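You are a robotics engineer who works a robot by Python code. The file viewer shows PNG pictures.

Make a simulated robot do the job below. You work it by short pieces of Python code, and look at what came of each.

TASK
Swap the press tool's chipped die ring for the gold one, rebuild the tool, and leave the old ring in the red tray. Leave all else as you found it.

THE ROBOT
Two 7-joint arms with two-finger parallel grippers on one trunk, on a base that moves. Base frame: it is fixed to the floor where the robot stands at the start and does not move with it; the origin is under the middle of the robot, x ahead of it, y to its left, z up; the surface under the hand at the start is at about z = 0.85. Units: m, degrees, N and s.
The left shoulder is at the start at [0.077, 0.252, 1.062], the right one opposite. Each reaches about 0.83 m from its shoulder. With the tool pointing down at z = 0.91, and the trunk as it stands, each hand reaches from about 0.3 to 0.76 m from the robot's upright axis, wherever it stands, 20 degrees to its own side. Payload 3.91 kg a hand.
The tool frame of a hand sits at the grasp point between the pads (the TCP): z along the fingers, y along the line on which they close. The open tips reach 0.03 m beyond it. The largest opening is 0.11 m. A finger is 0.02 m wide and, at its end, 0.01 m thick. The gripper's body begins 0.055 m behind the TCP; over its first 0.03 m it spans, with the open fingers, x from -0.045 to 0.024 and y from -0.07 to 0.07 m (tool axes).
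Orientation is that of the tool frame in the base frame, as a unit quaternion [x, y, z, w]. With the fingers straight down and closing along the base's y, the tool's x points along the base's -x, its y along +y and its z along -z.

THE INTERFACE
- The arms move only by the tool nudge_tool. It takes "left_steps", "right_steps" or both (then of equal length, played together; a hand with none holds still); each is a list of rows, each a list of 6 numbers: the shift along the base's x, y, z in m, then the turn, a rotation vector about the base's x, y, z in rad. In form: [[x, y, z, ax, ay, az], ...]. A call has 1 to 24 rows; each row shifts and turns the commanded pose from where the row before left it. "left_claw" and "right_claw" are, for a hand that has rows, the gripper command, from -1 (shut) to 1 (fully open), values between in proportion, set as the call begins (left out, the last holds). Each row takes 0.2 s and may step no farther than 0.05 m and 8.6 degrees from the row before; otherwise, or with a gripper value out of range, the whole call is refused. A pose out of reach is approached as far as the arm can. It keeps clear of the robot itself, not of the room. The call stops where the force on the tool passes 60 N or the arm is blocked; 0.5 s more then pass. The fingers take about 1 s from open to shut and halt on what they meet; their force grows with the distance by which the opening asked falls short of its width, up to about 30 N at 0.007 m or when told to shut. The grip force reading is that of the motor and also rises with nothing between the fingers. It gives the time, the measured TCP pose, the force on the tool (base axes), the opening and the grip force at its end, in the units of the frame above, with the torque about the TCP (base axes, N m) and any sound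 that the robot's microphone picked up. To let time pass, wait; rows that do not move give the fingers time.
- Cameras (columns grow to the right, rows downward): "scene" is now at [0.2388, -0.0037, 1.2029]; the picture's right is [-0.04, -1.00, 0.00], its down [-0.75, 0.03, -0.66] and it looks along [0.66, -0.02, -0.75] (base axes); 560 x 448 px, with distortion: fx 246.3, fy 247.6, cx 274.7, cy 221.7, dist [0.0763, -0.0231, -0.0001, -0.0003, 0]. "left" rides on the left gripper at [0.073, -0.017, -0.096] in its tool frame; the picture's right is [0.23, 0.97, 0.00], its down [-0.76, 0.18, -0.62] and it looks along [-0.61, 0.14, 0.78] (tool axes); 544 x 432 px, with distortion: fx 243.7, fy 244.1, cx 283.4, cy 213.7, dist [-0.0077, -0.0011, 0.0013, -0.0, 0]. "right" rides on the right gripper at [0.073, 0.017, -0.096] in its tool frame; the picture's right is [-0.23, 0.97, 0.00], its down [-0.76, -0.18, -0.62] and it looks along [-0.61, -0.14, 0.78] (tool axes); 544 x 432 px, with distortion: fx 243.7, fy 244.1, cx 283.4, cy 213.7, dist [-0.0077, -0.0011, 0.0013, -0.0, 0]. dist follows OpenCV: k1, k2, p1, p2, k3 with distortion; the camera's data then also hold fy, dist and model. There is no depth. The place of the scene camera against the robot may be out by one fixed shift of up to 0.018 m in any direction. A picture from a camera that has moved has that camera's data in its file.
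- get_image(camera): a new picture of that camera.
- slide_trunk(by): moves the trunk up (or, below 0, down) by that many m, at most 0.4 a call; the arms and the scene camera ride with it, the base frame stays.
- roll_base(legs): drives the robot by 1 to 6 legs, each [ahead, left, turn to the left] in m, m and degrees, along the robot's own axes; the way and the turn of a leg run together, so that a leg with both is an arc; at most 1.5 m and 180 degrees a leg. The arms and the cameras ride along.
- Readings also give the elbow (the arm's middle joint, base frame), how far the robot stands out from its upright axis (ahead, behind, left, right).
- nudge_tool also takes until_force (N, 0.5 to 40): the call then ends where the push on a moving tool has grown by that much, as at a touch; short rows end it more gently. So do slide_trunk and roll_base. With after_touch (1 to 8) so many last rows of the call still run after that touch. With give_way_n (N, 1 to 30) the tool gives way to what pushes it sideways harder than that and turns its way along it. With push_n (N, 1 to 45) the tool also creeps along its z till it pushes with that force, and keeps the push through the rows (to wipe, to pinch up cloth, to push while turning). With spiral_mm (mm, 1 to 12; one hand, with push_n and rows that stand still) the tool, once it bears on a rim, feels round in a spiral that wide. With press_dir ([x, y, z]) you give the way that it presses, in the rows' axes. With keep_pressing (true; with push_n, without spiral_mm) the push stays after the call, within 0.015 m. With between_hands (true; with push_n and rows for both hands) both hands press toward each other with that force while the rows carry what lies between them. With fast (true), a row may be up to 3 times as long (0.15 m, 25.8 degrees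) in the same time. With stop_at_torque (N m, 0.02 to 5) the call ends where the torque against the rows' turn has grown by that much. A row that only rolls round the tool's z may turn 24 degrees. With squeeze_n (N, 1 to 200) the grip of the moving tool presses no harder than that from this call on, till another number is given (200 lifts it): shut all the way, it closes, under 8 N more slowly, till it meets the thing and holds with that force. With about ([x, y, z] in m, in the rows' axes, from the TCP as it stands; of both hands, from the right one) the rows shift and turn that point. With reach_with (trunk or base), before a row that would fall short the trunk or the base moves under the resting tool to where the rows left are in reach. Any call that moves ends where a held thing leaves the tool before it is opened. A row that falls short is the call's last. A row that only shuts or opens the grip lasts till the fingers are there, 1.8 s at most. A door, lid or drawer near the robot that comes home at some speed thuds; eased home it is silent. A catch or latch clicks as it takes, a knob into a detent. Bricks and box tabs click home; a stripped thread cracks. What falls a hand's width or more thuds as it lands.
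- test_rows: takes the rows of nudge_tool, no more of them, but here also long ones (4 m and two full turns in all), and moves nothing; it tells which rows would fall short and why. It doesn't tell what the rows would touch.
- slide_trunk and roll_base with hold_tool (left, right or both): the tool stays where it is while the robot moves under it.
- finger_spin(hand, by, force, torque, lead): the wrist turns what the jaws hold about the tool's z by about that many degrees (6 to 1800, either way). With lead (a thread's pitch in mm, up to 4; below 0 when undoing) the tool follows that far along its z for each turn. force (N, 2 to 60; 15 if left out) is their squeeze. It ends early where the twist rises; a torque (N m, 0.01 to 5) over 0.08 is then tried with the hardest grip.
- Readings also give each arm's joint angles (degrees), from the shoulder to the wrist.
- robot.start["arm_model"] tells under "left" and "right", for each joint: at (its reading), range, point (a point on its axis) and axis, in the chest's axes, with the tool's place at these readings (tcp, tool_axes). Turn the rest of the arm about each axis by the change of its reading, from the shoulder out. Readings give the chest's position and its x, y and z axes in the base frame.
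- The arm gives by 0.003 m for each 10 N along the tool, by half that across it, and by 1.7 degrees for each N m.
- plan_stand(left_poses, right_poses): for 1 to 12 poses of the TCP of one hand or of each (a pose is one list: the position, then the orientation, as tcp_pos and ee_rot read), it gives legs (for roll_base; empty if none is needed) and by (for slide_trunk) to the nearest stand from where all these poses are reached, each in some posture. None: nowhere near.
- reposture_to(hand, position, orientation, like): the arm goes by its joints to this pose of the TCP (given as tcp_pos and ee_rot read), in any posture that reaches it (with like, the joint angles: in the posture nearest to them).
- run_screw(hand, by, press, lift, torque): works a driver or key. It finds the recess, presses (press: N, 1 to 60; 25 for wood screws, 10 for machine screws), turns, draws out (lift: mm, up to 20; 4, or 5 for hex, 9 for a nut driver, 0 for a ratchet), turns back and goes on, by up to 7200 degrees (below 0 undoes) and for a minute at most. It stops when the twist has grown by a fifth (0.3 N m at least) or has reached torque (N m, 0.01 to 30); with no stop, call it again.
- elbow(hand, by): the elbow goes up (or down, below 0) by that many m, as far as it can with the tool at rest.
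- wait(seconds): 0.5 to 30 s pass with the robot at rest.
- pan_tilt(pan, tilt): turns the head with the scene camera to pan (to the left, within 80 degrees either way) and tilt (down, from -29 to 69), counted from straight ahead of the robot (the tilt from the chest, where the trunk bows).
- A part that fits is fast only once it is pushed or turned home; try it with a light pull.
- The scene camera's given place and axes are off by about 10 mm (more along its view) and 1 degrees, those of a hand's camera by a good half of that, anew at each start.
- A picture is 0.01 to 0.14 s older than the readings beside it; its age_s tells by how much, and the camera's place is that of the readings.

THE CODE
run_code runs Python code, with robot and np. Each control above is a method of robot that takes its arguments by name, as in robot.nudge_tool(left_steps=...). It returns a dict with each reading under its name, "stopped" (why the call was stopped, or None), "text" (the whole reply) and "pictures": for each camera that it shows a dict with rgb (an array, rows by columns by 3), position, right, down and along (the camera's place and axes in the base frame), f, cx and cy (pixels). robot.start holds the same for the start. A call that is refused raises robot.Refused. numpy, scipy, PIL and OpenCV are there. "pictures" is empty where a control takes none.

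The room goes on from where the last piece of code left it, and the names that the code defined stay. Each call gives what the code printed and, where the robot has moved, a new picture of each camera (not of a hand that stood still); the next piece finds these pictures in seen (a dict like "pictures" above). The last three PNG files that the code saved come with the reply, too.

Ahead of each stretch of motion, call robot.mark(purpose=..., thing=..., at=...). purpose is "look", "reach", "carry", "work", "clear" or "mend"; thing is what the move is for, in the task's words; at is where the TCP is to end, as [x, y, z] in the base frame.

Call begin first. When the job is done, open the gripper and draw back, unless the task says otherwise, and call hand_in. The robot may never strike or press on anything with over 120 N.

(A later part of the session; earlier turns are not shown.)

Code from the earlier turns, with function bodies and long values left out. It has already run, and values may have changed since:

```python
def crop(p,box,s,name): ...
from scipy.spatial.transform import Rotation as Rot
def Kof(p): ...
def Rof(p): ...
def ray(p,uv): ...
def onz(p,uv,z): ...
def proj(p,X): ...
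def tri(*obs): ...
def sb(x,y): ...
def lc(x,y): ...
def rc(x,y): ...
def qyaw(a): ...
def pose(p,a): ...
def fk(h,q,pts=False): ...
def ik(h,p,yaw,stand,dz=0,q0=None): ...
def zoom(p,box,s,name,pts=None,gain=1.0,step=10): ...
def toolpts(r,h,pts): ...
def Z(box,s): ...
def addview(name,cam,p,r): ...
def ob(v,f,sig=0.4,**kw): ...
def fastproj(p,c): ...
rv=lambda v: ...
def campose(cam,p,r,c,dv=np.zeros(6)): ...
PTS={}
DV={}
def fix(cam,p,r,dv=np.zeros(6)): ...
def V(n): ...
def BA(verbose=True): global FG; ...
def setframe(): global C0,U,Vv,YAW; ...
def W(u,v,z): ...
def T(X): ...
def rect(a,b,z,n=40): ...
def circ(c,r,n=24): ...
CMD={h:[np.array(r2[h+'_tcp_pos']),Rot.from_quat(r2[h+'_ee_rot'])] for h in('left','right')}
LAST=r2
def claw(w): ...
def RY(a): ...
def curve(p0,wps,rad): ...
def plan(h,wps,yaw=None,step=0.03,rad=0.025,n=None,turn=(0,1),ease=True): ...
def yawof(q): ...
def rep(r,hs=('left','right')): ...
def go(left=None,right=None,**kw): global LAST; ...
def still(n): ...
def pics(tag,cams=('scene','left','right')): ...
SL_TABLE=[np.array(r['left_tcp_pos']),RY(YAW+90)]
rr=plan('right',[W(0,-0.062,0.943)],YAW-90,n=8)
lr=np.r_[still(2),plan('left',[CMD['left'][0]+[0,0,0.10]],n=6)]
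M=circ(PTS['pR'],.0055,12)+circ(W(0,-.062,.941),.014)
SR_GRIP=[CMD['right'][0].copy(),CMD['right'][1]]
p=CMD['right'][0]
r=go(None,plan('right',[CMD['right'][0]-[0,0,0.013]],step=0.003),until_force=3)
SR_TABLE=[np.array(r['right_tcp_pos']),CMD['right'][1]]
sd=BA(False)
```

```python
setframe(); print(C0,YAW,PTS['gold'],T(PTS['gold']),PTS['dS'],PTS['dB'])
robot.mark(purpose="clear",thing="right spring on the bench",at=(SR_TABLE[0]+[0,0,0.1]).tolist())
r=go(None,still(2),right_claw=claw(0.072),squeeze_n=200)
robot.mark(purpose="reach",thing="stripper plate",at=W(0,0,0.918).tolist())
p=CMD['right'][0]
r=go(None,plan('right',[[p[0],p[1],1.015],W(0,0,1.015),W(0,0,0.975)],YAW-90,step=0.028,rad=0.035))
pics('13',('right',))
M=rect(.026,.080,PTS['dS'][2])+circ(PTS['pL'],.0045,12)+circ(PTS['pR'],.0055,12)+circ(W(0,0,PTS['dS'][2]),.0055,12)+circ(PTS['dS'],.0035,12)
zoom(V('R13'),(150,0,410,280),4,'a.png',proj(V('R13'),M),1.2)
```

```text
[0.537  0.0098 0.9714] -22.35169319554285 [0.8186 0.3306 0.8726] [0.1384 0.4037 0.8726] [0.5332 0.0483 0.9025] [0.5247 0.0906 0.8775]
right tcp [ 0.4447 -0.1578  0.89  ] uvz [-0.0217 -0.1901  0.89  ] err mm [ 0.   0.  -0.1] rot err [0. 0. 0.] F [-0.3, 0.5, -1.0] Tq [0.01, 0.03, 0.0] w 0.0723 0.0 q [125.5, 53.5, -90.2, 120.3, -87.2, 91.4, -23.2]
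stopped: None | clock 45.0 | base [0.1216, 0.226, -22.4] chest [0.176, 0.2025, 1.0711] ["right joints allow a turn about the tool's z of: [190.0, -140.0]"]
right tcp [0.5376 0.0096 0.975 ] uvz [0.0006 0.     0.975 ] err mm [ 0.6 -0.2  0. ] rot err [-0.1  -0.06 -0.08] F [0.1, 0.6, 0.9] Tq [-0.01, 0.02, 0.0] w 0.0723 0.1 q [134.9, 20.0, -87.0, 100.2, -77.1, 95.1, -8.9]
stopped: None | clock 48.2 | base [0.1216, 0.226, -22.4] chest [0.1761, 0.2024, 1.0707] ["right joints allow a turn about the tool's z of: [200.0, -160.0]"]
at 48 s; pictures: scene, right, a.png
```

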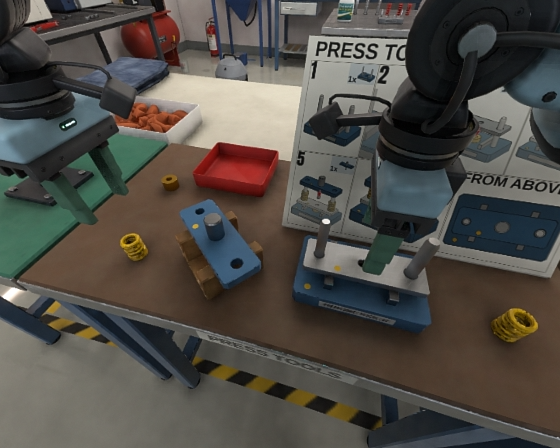

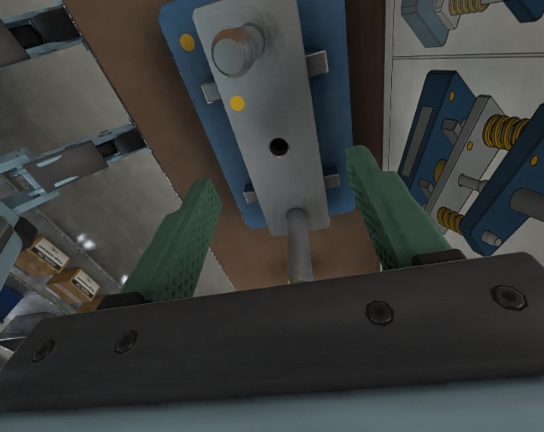

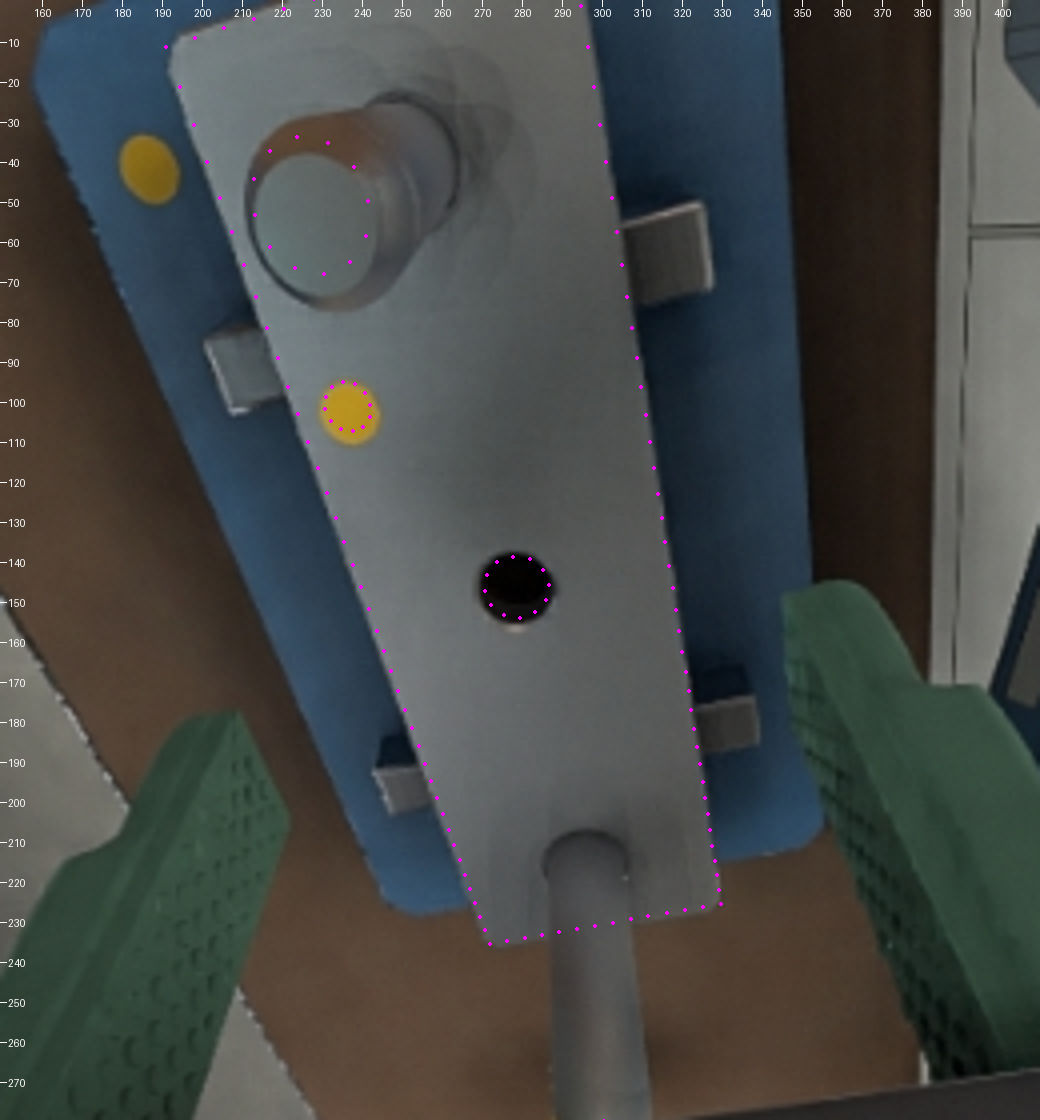

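```python
ob('R13',Z((150,0),4),0.5,pL=(313,223),dS=(350,412),dB=(150,170))
sd=BA(); setframe(); print(C0,YAW,PTS['dS'],PTS['dB'],np.linalg.norm(PTS['pL']-PTS['pR']))
CMD['right'][0]=CMD['right'][0]+np.array([0.0003,0,0])
r=go(None,plan('right',[W(0,0,0.918)],YAW-90,step=0.015))
assert not r['stopped']
r=go(None,still(3),right_claw=-1)
pics('14',('right',))
M=rect(.026,.080,PTS['dS'][2])+circ(PTS['pL'],.0045,12)+circ(W(0,0,PTS['dS'][2]),.0055,12)+circ(PTS['dS'],.004,12)
zoom(V('R14'),(130,0,410,280),4,'a.png',proj(V('R14'),M),1.2)
```

```text
S0 rms 0.43 [] [-0.2 -0.1  0.2 -0.6 -0.1  0.5]
S1 rms 0.27 [] [ 0.3 -1.4 -0.  -1.  -0.5 -1.5]
S2 rms 0.48 [] [ 0.1  0.3 -0.   2.   0.2  0.8]
L0 rms 0.53 [] [-0.2 -0.   0.7  0.3 -0.3 -0.9]
L2 rms 0.34 [] [-0.2 -0.5 -0.1 -0.5 -0.7 -1.2]
R0 rms 0.66 [] [ 0.3 -0.   0.1 -0.  -0.2  0.2]
R2 rms 0.36 [] [-0.3 -0.3 -0.  -0.2  0.7 -0.7]
L3 rms 0.24 [] [-0.   0.   0.  -0.2  0.   1.1]
R3 rms 0.28 [] [ 0.1 -0.   0.  -0.1 -0.3  0.1]
L4 rms 0.1 [] [-0.1  0.5 -0.  -0.1  0.1 -0.6]
L8 rms 0.13 [] [ 0.1 -0.6 -0.2 -0.9 -0.2  0.4]
L9 rms 0.09 [] [ 0.5  0.2  0.2  0.3  0.4 -0.2]
R10 rms 0.13 [] [-0.2  0.1  0.   0.2  0.4  0.2]
L11 rms 0.03 [] [-0.1  0.  -0.   0.1  0.3  0.1]
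R11 rms 0.08 [] [-0.1  0.2 -0.1 -0.1 -0.  -0. ]
R13 rms 0.07 [] [ 0.2  0.4 -0.   0.1  0.2 -0.1]
left fingers [[0.2, -0.2], [0.2, -0.4], [0.2, 0.1], [-0.1, 0.3]]
right fingers [[0.0, -0.2], [0.0, 0.4], [0.2, 0.3], [0.2, -0.3]]
{'scene': array([ 0.0043,  0.0017,  0.0024, -0.0045,  0.0109,  0.0129,  0.    ,
        0.0007, -0.0027]), 'left': array([ 0.0076, -0.0033, -0.004 ,  0.0017, -0.0019, -0.0009]), 'right': array([-0.0071,  0.0025,  0.0089, -0.002 , -0.0021,  0.0015])} [0.0095 0.0294 0.0557]
[0.537  0.0096 0.9716] -22.32863183056434 [0.5332 0.0481 0.9027] [0.5246 0.0904 0.8777] 0.12407837533504974
right tcp [0.538  0.0097 0.9171] uvz [0.0009 0.0005 0.9171] err mm [ 1.   0.1 -0.9] rot err [ 0.32 -0.06  0.06] F [-0.3, -0.4, -0.4] Tq [0.02, 0.07, 0.03] w 0.0723 0.1 q [129.5, 20.9, -90.2, 102.7, -82.9, 90.5, -8.2]
stopped: None | clock 49.8 | base [0.1216, 0.226, -22.4] chest [0.1761, 0.2024, 1.0707] ["right joints allow a turn about the tool's z of: [180.0, -160.0]"]
right tcp [0.5369 0.0097 0.9182] uvz [-0.0001  0.      0.9182] err mm [-0.1  0.1  0.2] rot err [0.29 0.19 0.15] F [-3.0, 0.2, -0.5] Tq [0.04, 0.25, 0.0] w 0.054 30.5 q [129.4, 20.9, -90.2, 102.7, -82.7, 90.6, -8.2]
stopped: None | clock 50.9 | base [0.1216, 0.226, -22.4] chest [0.1758, 0.2025, 1.0707] ["right joints allow a turn about the tool's z of: [180.0, -160.0]"]
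at 51 s; pictures: scene, right, a.png
```

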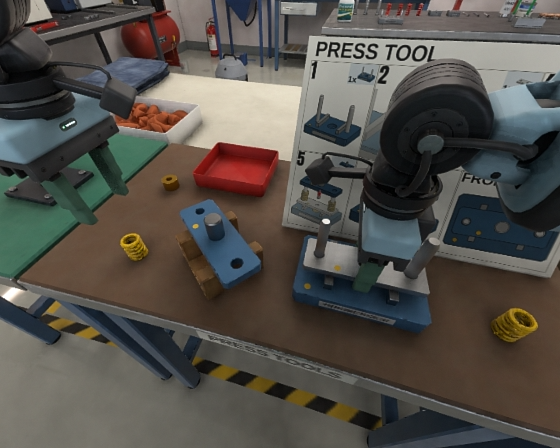

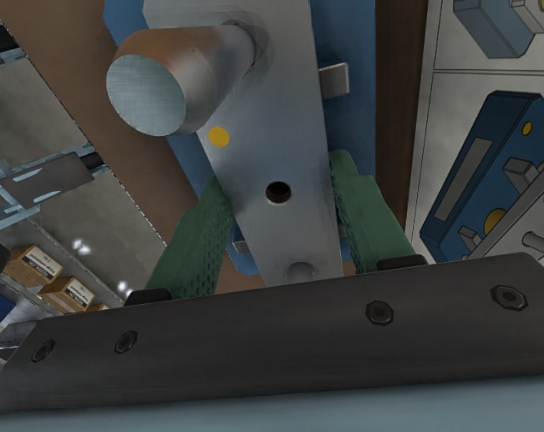

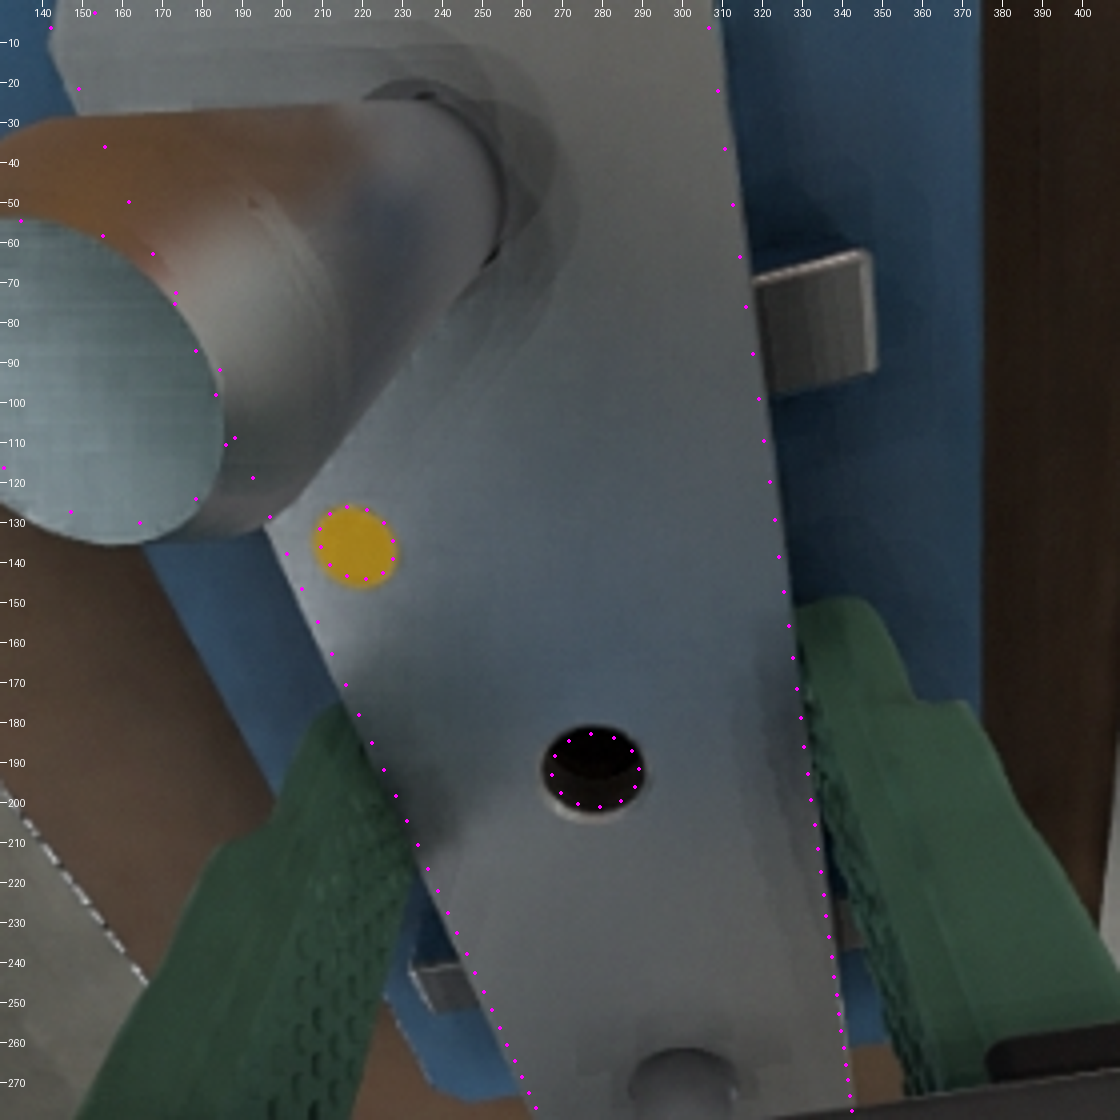

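```python
ST_meas=[np.array(LAST['right_tcp_pos']),Rot.from_quat(LAST['right_ee_rot'])]
robot.mark(purpose="carry",thing="stripper plate, off the pillars",at=W(0,0,1.012).tolist())
rows=plan('right',[CMD['right'][0]+[0,0,0.094]],step=0.01); rows[0,0]-=0.0006
r=go(None,rows,until_force=18)
pics('15',('right','scene'))
zoom(V('S15'),(280,160,470,340),6,'a.png',None,1.4)
zoom(V('R15'),(130,0,410,280),4,'b.png',None,1.2)
```

```text
right tcp [0.5366 0.0095 1.0117] uvz [-0.0003 -0.0003  1.0117] err mm [ 0.2 -0.1 -0.3] rot err [ 0.29 -0.22  0.15] F [0.0, -0.4, -6.6] Tq [0.02, -0.02, -0.01] w 0.054 30.1 q [137.2, 19.8, -83.9, 98.3, -74.4, 98.3, -9.7]
stopped: None | clock 55.0 | base [0.1216, 0.226, -22.4] chest [0.1757, 0.203, 1.0723] ["right joints allow a turn about the tool's z of: [200.0, -160.0]"]
at 55 s; pictures: scene, right, a.png, b.png
```

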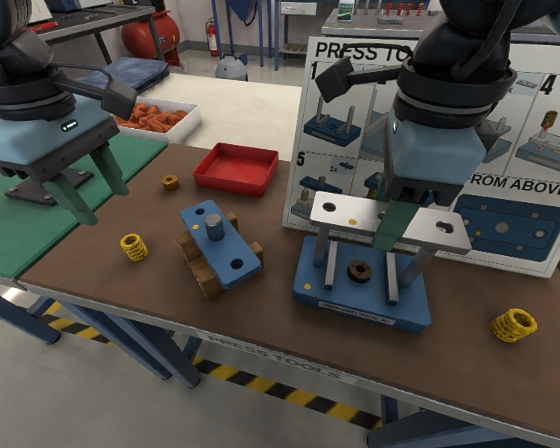

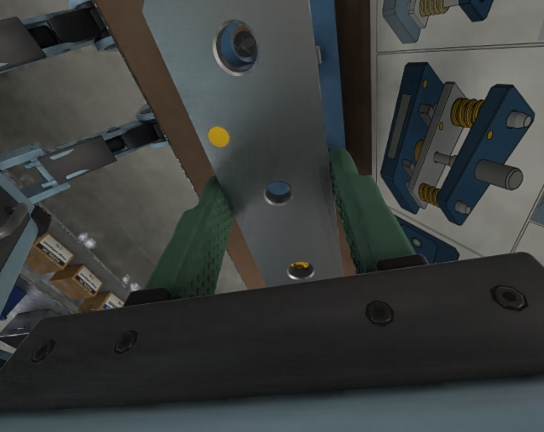

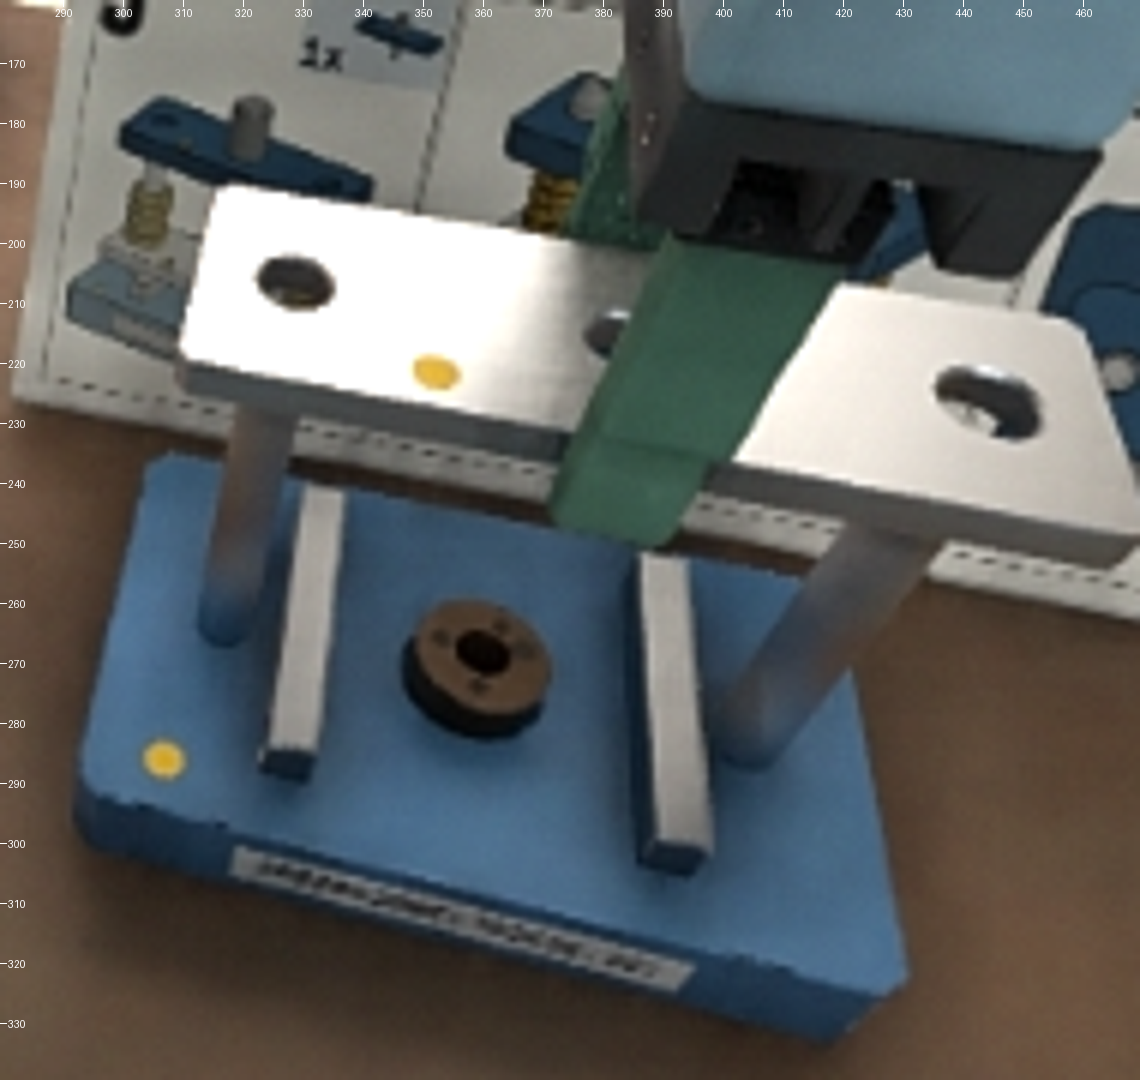

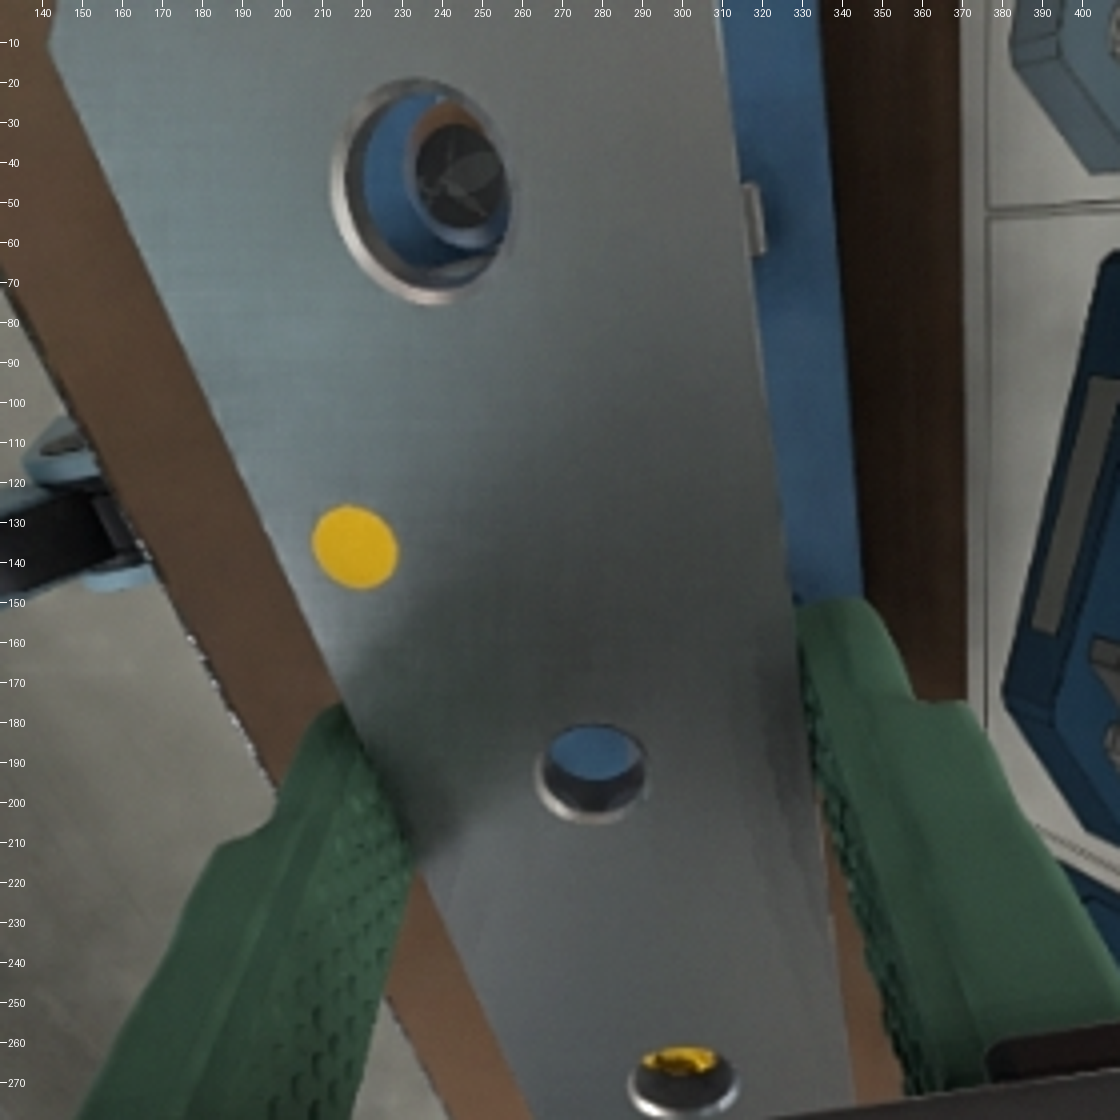

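```python
ST_OVER=[CMD['right'][0].copy(),CMD['right'][1]]; r15=LAST
robot.mark(purpose="reach",thing="chipped die ring",at=W(0,0,0.91).tolist())
p=CMD['left'][0]
lr=plan('left',[W(-0.03,0.30,1.015),W(0,0,1.015),W(0,0,0.965)],YAW+90,step=0.032,rad=0.035)
rr=plan('right',[W(-0.02,-0.26,1.02)],n=len(lr)-4)
print(len(lr),robot.test_rows(left_steps=lr.tolist(),right_steps=np.r_[rr,still(4)].tolist())['text'])
r=go(lr,rr)
pics('16')
M=circ(W(0,0,.888),.015)+circ(W(0,0,.8775),.015)+circ(PTS['pR'],.0055,12)
zoom(V('L16'),(220,90,360,220),8,'a.png',proj(V('L16'),M),1.4)
zoom(V('L16'),(180,0,440,260),4,'b.png',proj(V('L16'),M),1.4)
```

```text
15 every row is in reach
left tcp [0.5353 0.0096 0.9622] uvz [-0.0016 -0.0007  0.9622] err mm [-1.7 -0.  -2.8] rot err [-0.06  0.1  -0.1 ] F [0.3, -0.1, -0.3] Tq [0.0, -0.01, 0.0] w 0.0496 0.2 q [137.0, 6.6, -91.7, 89.8, -75.4, 90.0, -6.9]
right tcp [ 0.4207 -0.2247  1.0204] uvz [-0.0185 -0.2609  1.0204] err mm [ 1.  -1.4  0.4] rot err [ 0.29 -0.22  0.15] F [-0.3, -0.1, -7.7] Tq [-0.02, 0.04, 0.01] w 0.054 29.9 q [136.4, 60.5, -80.2, 113.1, -74.3, 106.8, -34.5]
stopped: None | clock 58.4 | base [0.1216, 0.226, -22.4] chest [0.1756, 0.2028, 1.0723] ["left joints allow a turn about the tool's z of: [160.0, -200.0]", "right joints allow a turn about the tool's z of: [210.0, -140.0]"]
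at 58 s; pictures: scene, right, left, a.png, b.png
```

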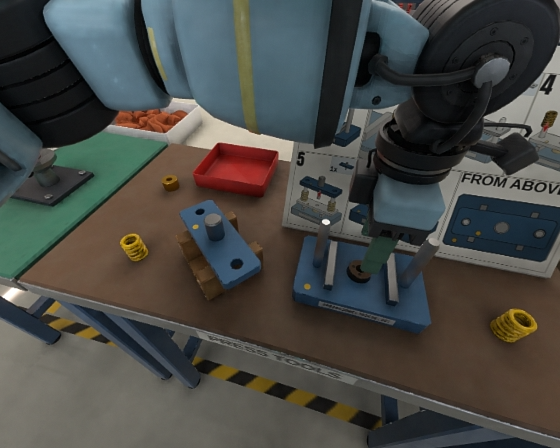

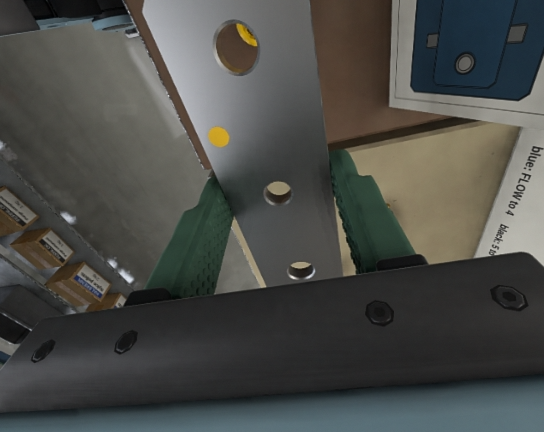

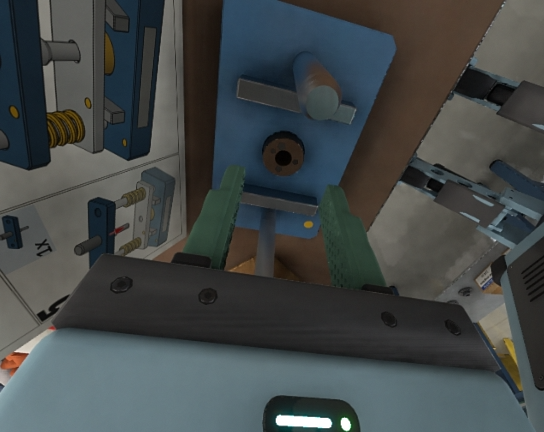

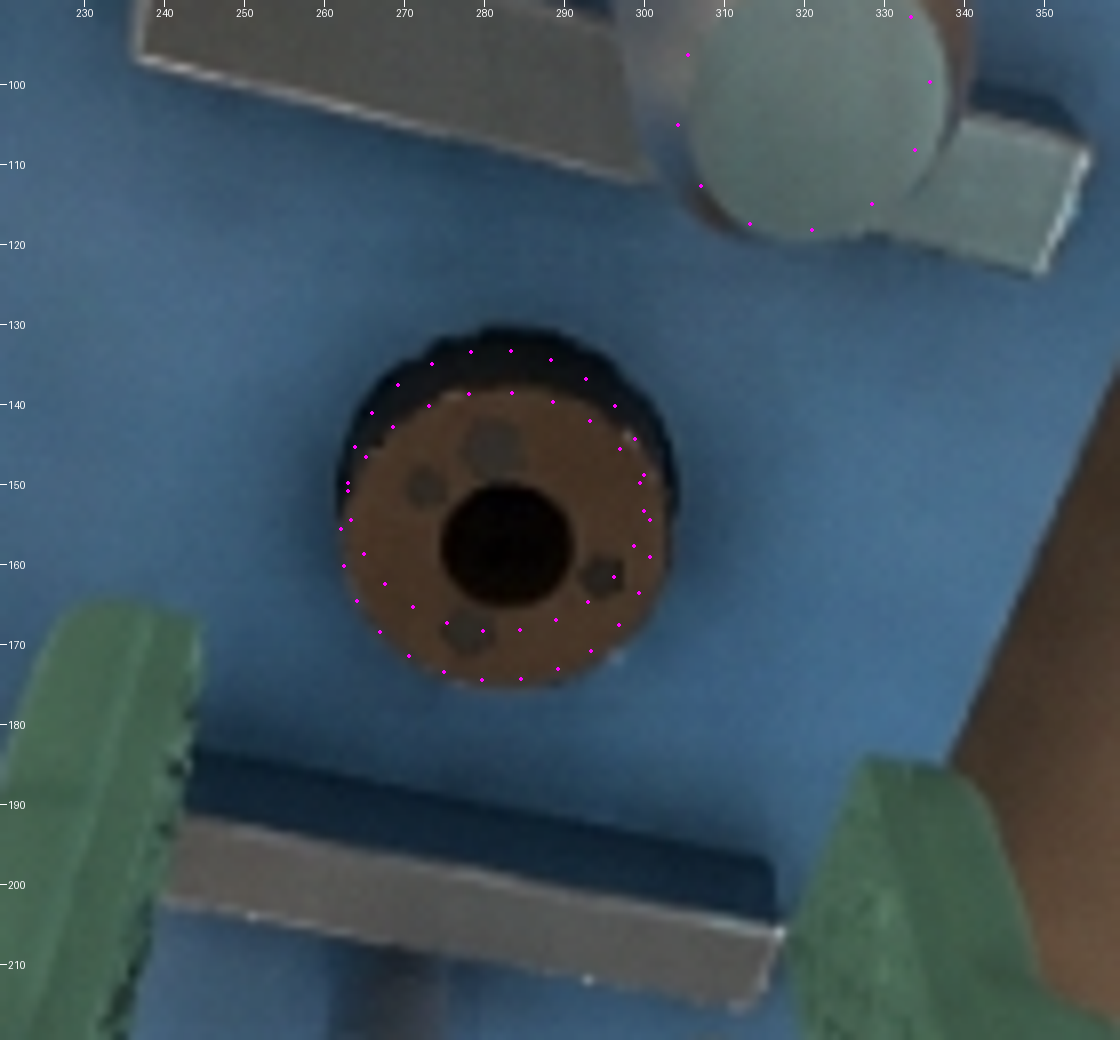

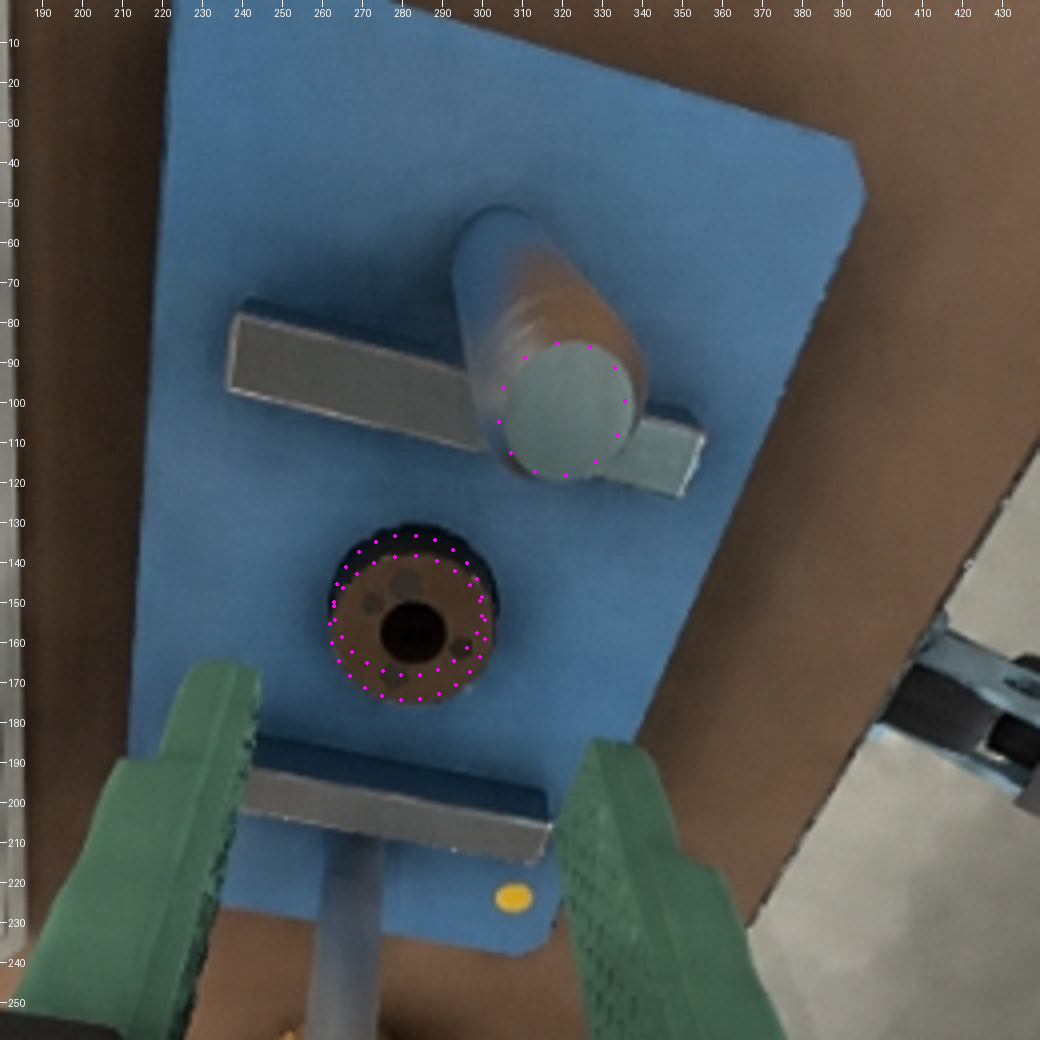

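```python
ob('L16',Z((180,0),4),0.4,pR=(569,411),dB=(514,898)); ob('L16',Z((220,90),8),0.3,old=(507,545))
ob('S15',Z((280,160),6),0.4,old=(482,652),dB=(164,759))
sd=BA(False); setframe(); print(C0,YAW,'old',PTS['old'],T(PTS['old']),'dB',PTS['dB'],DV['L16']*1e3)
CMD['left'][0]=np.array(LAST['left_tcp_pos'])+DV['L16'][:3]
r=go(plan('left',[W(0,0,0.9095)],YAW+90,step=0.014))
pics('17',('left',))
M=circ(W(0,0,PTS['old'][2]),.016)+circ(W(0,0,PTS['old'][2]),.006,12)
zoom(V('L17'),(200,110,370,260),7,'a.png',proj(V('L17'),M),1.4)
```

```text
[0.5369 0.0096 0.9716] -22.34994562432267 old [0.5366 0.0094 0.8895] [-0.0002 -0.0003  0.8895] dB [0.5245 0.0904 0.8776] [ 0.602  -0.0053  0.1846  0.8885 -0.6338 -0.376 ]
left tcp [0.5362 0.0088 0.9112] uvz [-0.0003 -0.001   0.9112] err mm [-0.7 -0.8  1.7] rot err [-0.06  0.1  -0.08] F [-0.1, 0.0, -0.3] Tq [0.05, 0.0, 0.02] w 0.0496 0.0 q [133.5, 6.4, -96.6, 91.5, -78.9, 84.4, -6.1]
stopped: None | clock 59.9 | base [0.1216, 0.226, -22.4] chest [0.1763, 0.2031, 1.0737] ["left joints allow a turn about the tool's z of: [160.0, -200.0]"]
at 60 s; pictures: scene, left, a.png
```

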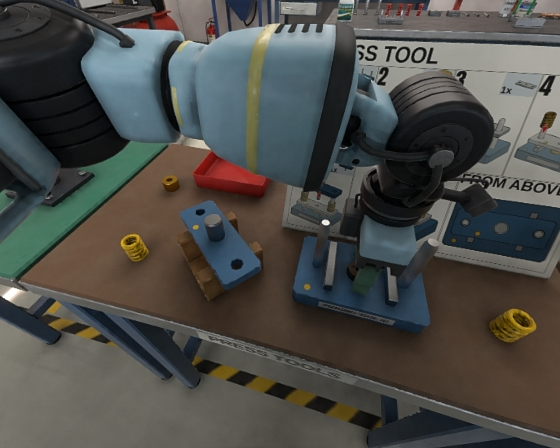

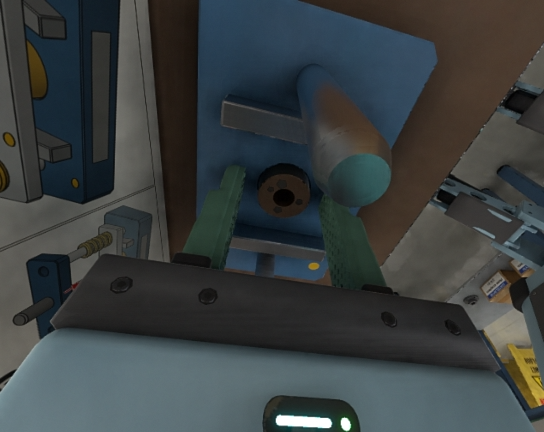

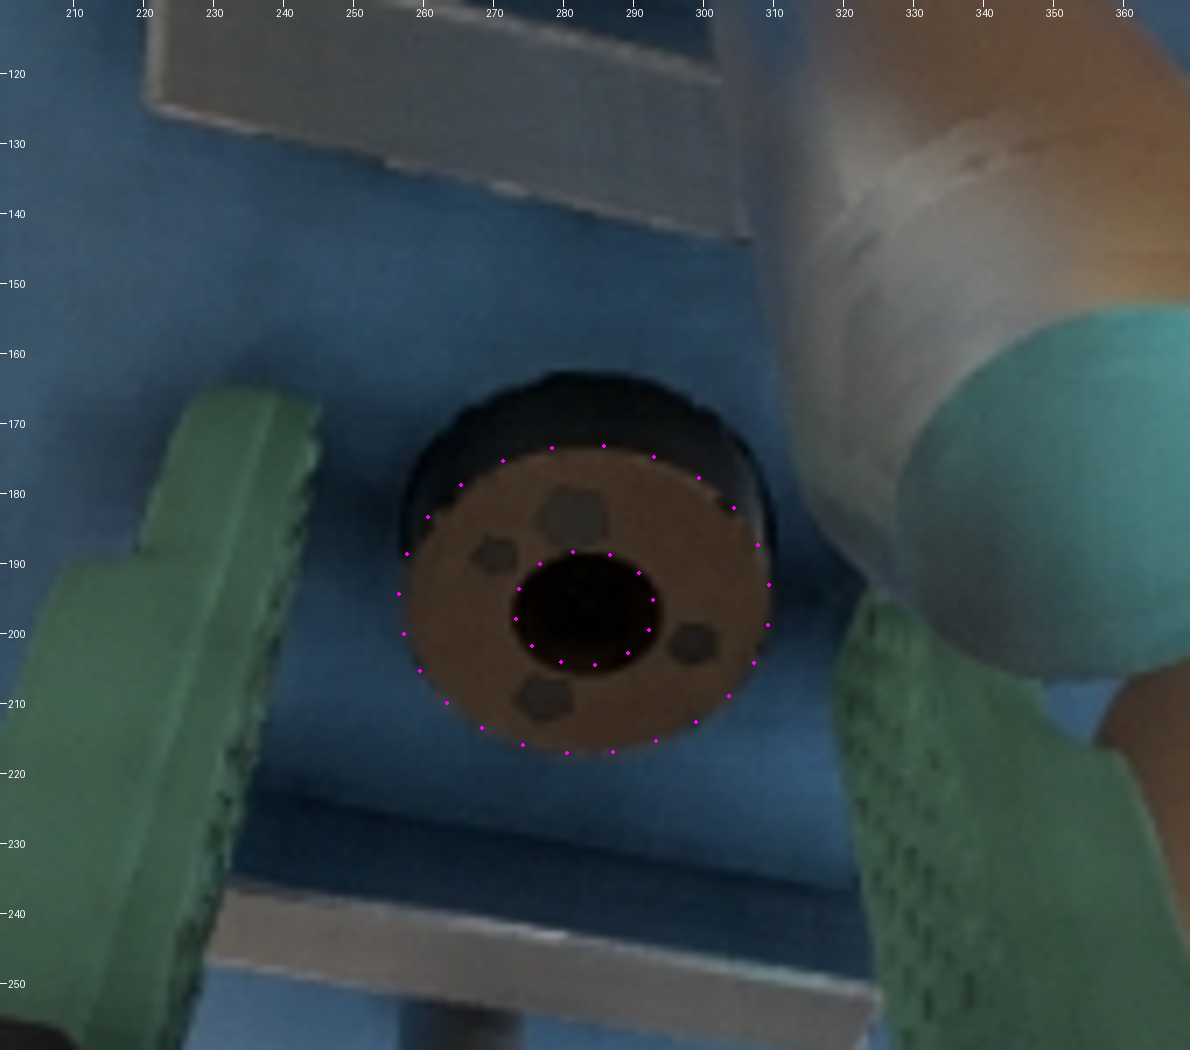

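```python
ob('L17',Z((200,110),7),0.3,old=(587,614))
rows=still(3); rows[0,:3]=[0.0003,0.0004,-0.0015]
r=go(rows,left_claw=-1)
pics('18',('left',))
OLD_meas=[np.array(LAST['left_tcp_pos']),Rot.from_quat(LAST['left_ee_rot'])]
assert 0.028<r['left_grip_width']<0.035
robot.mark(purpose="carry",thing="chipped die ring, out of its pocket",at=W(0,0,0.935).tolist())
r=go(plan('left',[CMD['left'][0]+[0,0,0.025]],step=0.005),until_force=15)
pics('19',('left',))
zoom(V('L18'),(200,110,370,260),7,'a.png',None,1.4)
zoom(V('L19'),(200,110,370,260),7,'b.png',None,1.4)
```

```text
left tcp [0.5361 0.0095 0.909 ] uvz [-0.0007 -0.0004  0.909 ] err mm [-1.1 -0.5  1. ] rot err [-0.06  0.1  -0.08] F [-0.4, 0.0, 0.4] Tq [-0.02, -0.02, 0.01] w 0.0313 15.4 q [133.4, 6.4, -96.7, 91.5, -79.0, 84.4, -6.2]
stopped: None | clock 61.1 | base [0.1216, 0.226, -22.4] chest [0.1762, 0.2031, 1.0737] ["left joints allow a turn about the tool's z of: [160.0, -200.0]"]
left tcp [0.5382 0.0099 0.936 ] uvz [0.0011 0.0008 0.936 ] err mm [ 1.  -0.1  3. ] rot err [ 0.1   0.06 -0.08] F [0.2, -0.7, -1.6] Tq [0.0, 0.0, -0.03] w 0.0312 14.4 q [135.3, 6.7, -94.7, 90.8, -77.0, 86.7, -6.8]
stopped: None | clock 62.9 | base [0.1216, 0.226, -22.4] chest [0.1763, 0.2031, 1.0737] ["left joints allow a turn about the tool's z of: [160.0, -200.0]"]
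at 63 s; pictures: scene, left, a.png, b.png
```

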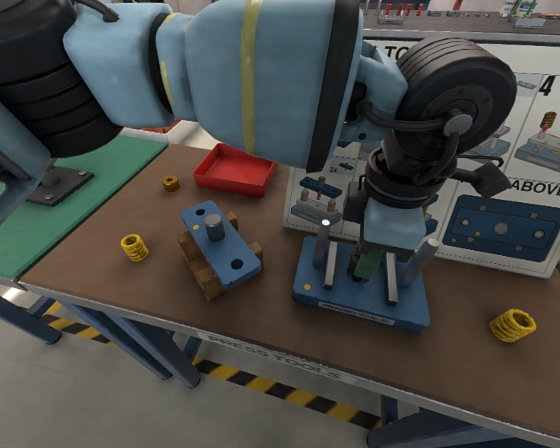

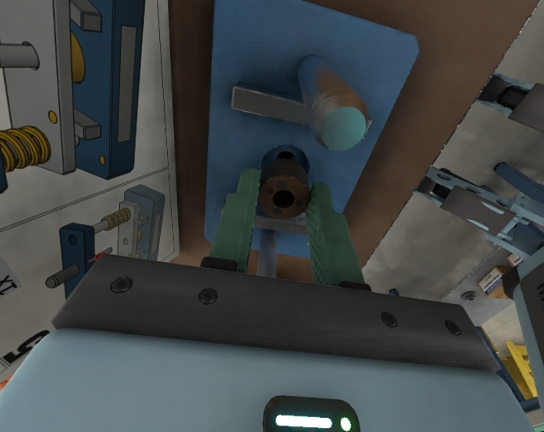

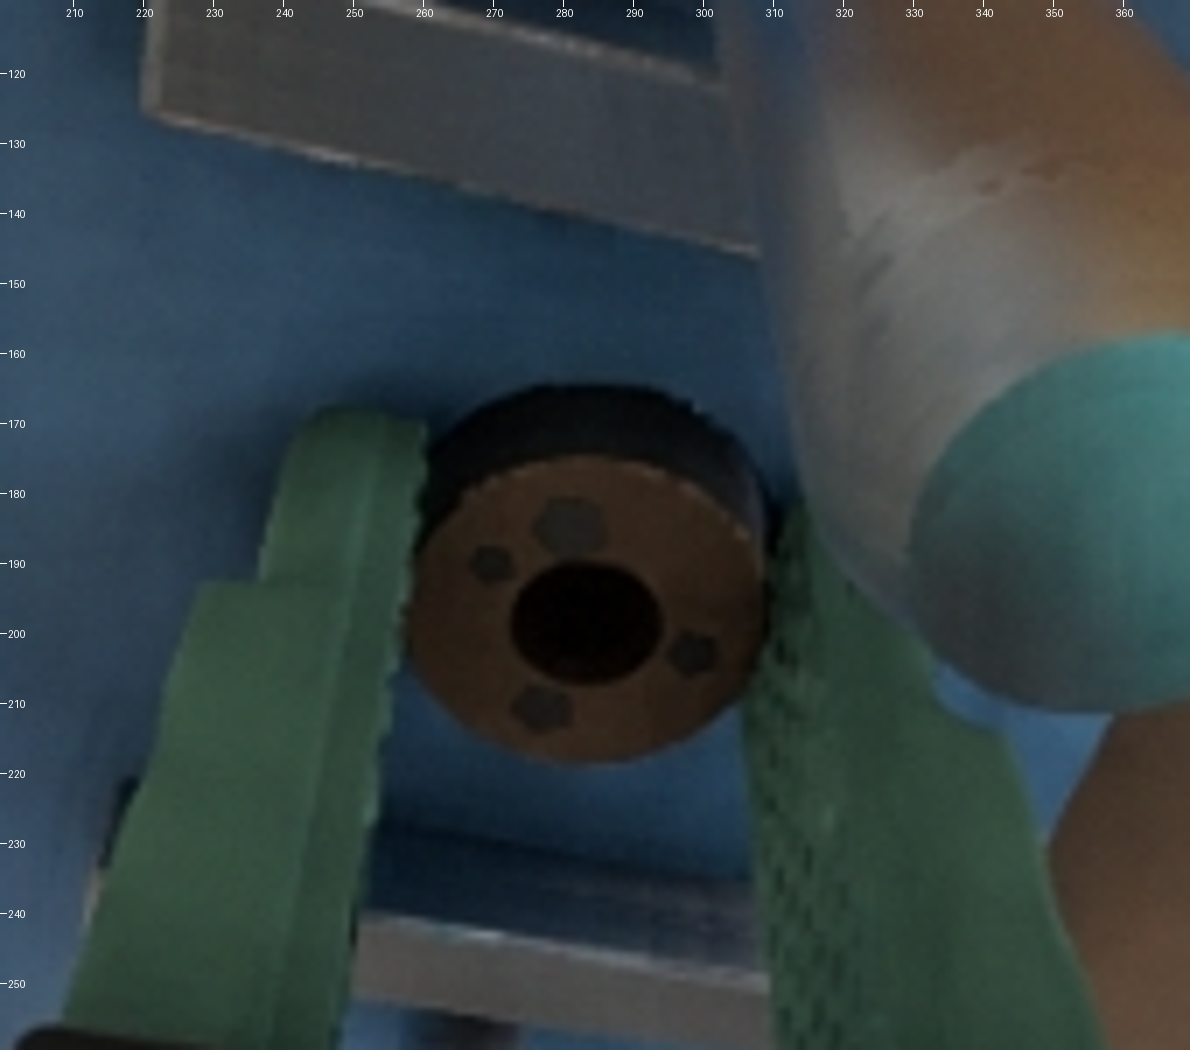

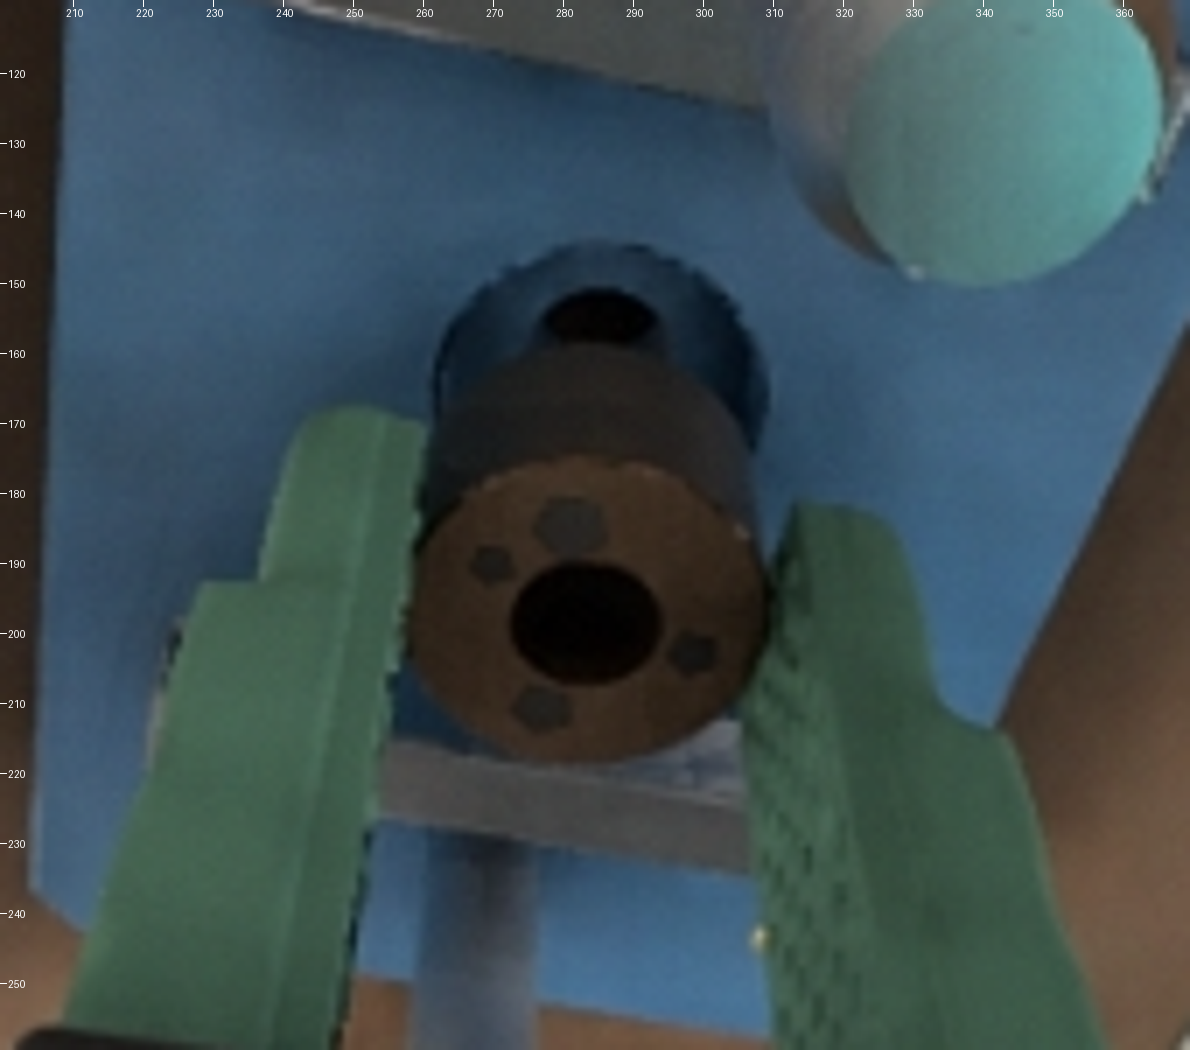

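```python
for k in('t1','t2','t3','t4','bBL'): print(k,T(PTS[k]))
CMD['left'][0]=CMD['left'][0]+np.array([0,0,0.002])
robot.mark(purpose="carry",thing="chipped die ring, to the red tray",at=W(0.212,0.295,0.895).tolist())
p=CMD['left'][0]
rows=plan('left',[[p[0],p[1],1.04],W(0.03,0.21,1.03),W(0.212,0.295,1.0),W(0.212,0.295,0.915)],step=0.032,rad=0.04)
t=robot.test_rows(left_steps=rows.tolist())['text']; print(len(rows),t)
assert 'every row' in t
r=go(rows)
pics('20')
```

```text
t1 [0.1576 0.3559 0.8832]
t2 [0.159  0.199  0.8832]
t3 [0.2944 0.2014 0.8832]
t4 [0.2928 0.3576 0.8832]
bBL [0.0848 0.139  0.8528]
20 every row is in reach
left tcp [0.8453 0.2024 0.9149] uvz [0.2119 0.2956 0.9149] err mm [ 0.1  0.6 -0.1] rot err [ 0.1   0.06 -0.08] F [-0.2, -0.1, -1.8] Tq [-0.05, -0.02, -0.02] w 0.0312 15.0 q [127.4, 24.5, -93.1, 50.8, -85.7, 92.3, -63.7]
stopped: None | clock 67.4 | base [0.1216, 0.226, -22.4] chest [0.175, 0.204, 1.0742] ["left joints allow a turn about the tool's z of: [100.0, -240.0]"]
at 67 s; pictures: scene, left
```

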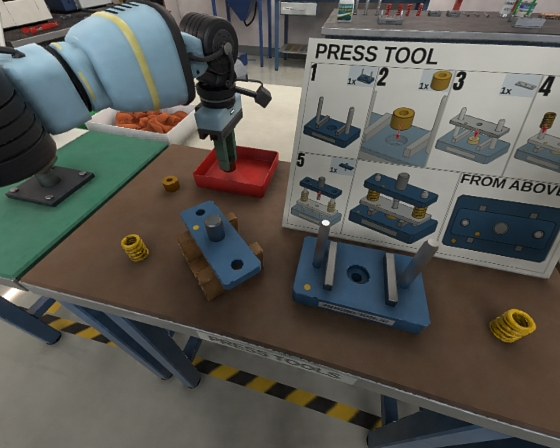

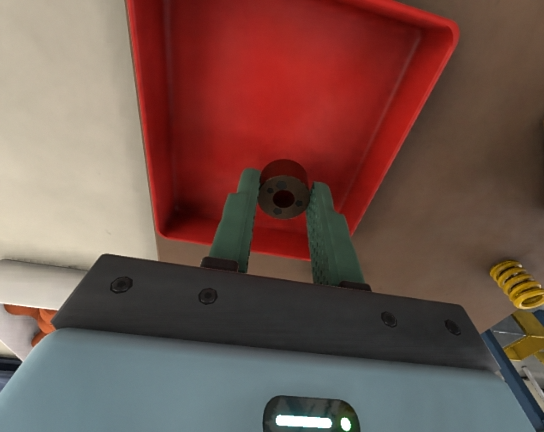

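```python
r=go(plan('left',[CMD['left'][0]-[0,0,0.026]],step=0.004),until_force=3)
assert r['stopped']
CMD['left'][1]=RY(YAW+90)
robot.mark(purpose="clear",thing="chipped die ring in the red tray",at=(CMD['left'][0]+[0,0,0.05]).tolist())
r=go(still(2),left_claw=claw(0.052))
G=PTS['gold']
robot.mark(purpose="reach",thing="gold die ring",at=[G[0],G[1],0.893])
p=CMD['left'][0]
r=go(plan('left',[[p[0],p[1],0.95],[G[0],G[1],0.95],[G[0],G[1],0.925]],step=0.025,rad=0.025))
pics('21',('left','scene'))
M=circ(G,.016)+circ(G,.006,12)
zoom(V('L21'),(200,90,370,240),7,'a.png',proj(V('L21'),M),1.2)
```

```text
left tcp [0.8457 0.2027 0.8962] uvz [0.2122 0.296  0.8962] err mm [0.5 0.9 7.2] rot err [ 0.1   0.06 -0.08] F [-0.4, 0.6, 1.0] Tq [0.02, -0.01, 0.02] w 0.0312 15.0 q [125.7, 24.6, -93.3, 51.0, -86.4, 90.6, -63.6]
stopped: stopped in row 8 (left hand): the force on the tool changed by as much as was asked; the commanded pose now lies on the row's line, as far along as the tool got | clock 69.5 | base [0.1216, 0.226, -22.4] chest [0.1749, 0.2041, 1.0742] ["left joints allow a turn about the tool's z of: [100.0, -230.0]", "stopped in row 8 (left hand): the force on the tool changed by as much as was asked; the commanded pose now lies on the row's line, as far along as the tool got"]
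left tcp [0.8454 0.2031 0.8958] uvz [0.2117 0.2963 0.8958] err mm [-0.3  0.4 -0.4] rot err [ 0.1   0.06 -0.08] F [-0.2, 0.5, -1.1] Tq [0.0, 0.0, -0.01] w 0.0518 0.1 q [125.7, 24.7, -93.3, 51.2, -86.4, 90.5, -63.5]
stopped: None | clock 70.2 | base [0.1216, 0.226, -22.4] chest [0.175, 0.204, 1.0742] ["left joints allow a turn about the tool's z of: [100.0, -230.0]"]
left tcp [0.8184 0.3292 0.9241] uvz [0.1388 0.4026 0.9241] err mm [-1.  -1.4 -0.9] rot err [ 0.1   0.06 -0.08] F [0.7, 1.0, -0.9] Tq [-0.02, -0.03, 0.0] w 0.0518 0.0 q [128.7, 47.7, -91.6, 75.6, -86.6, 94.2, -62.0]
stopped: None | clock 72.6 | base [0.1216, 0.226, -22.4] chest [0.175, 0.2039, 1.0742] ["left joints allow a turn about the tool's z of: [110.0, -230.0]"]
at 73 s; pictures: scene, left, a.png
```

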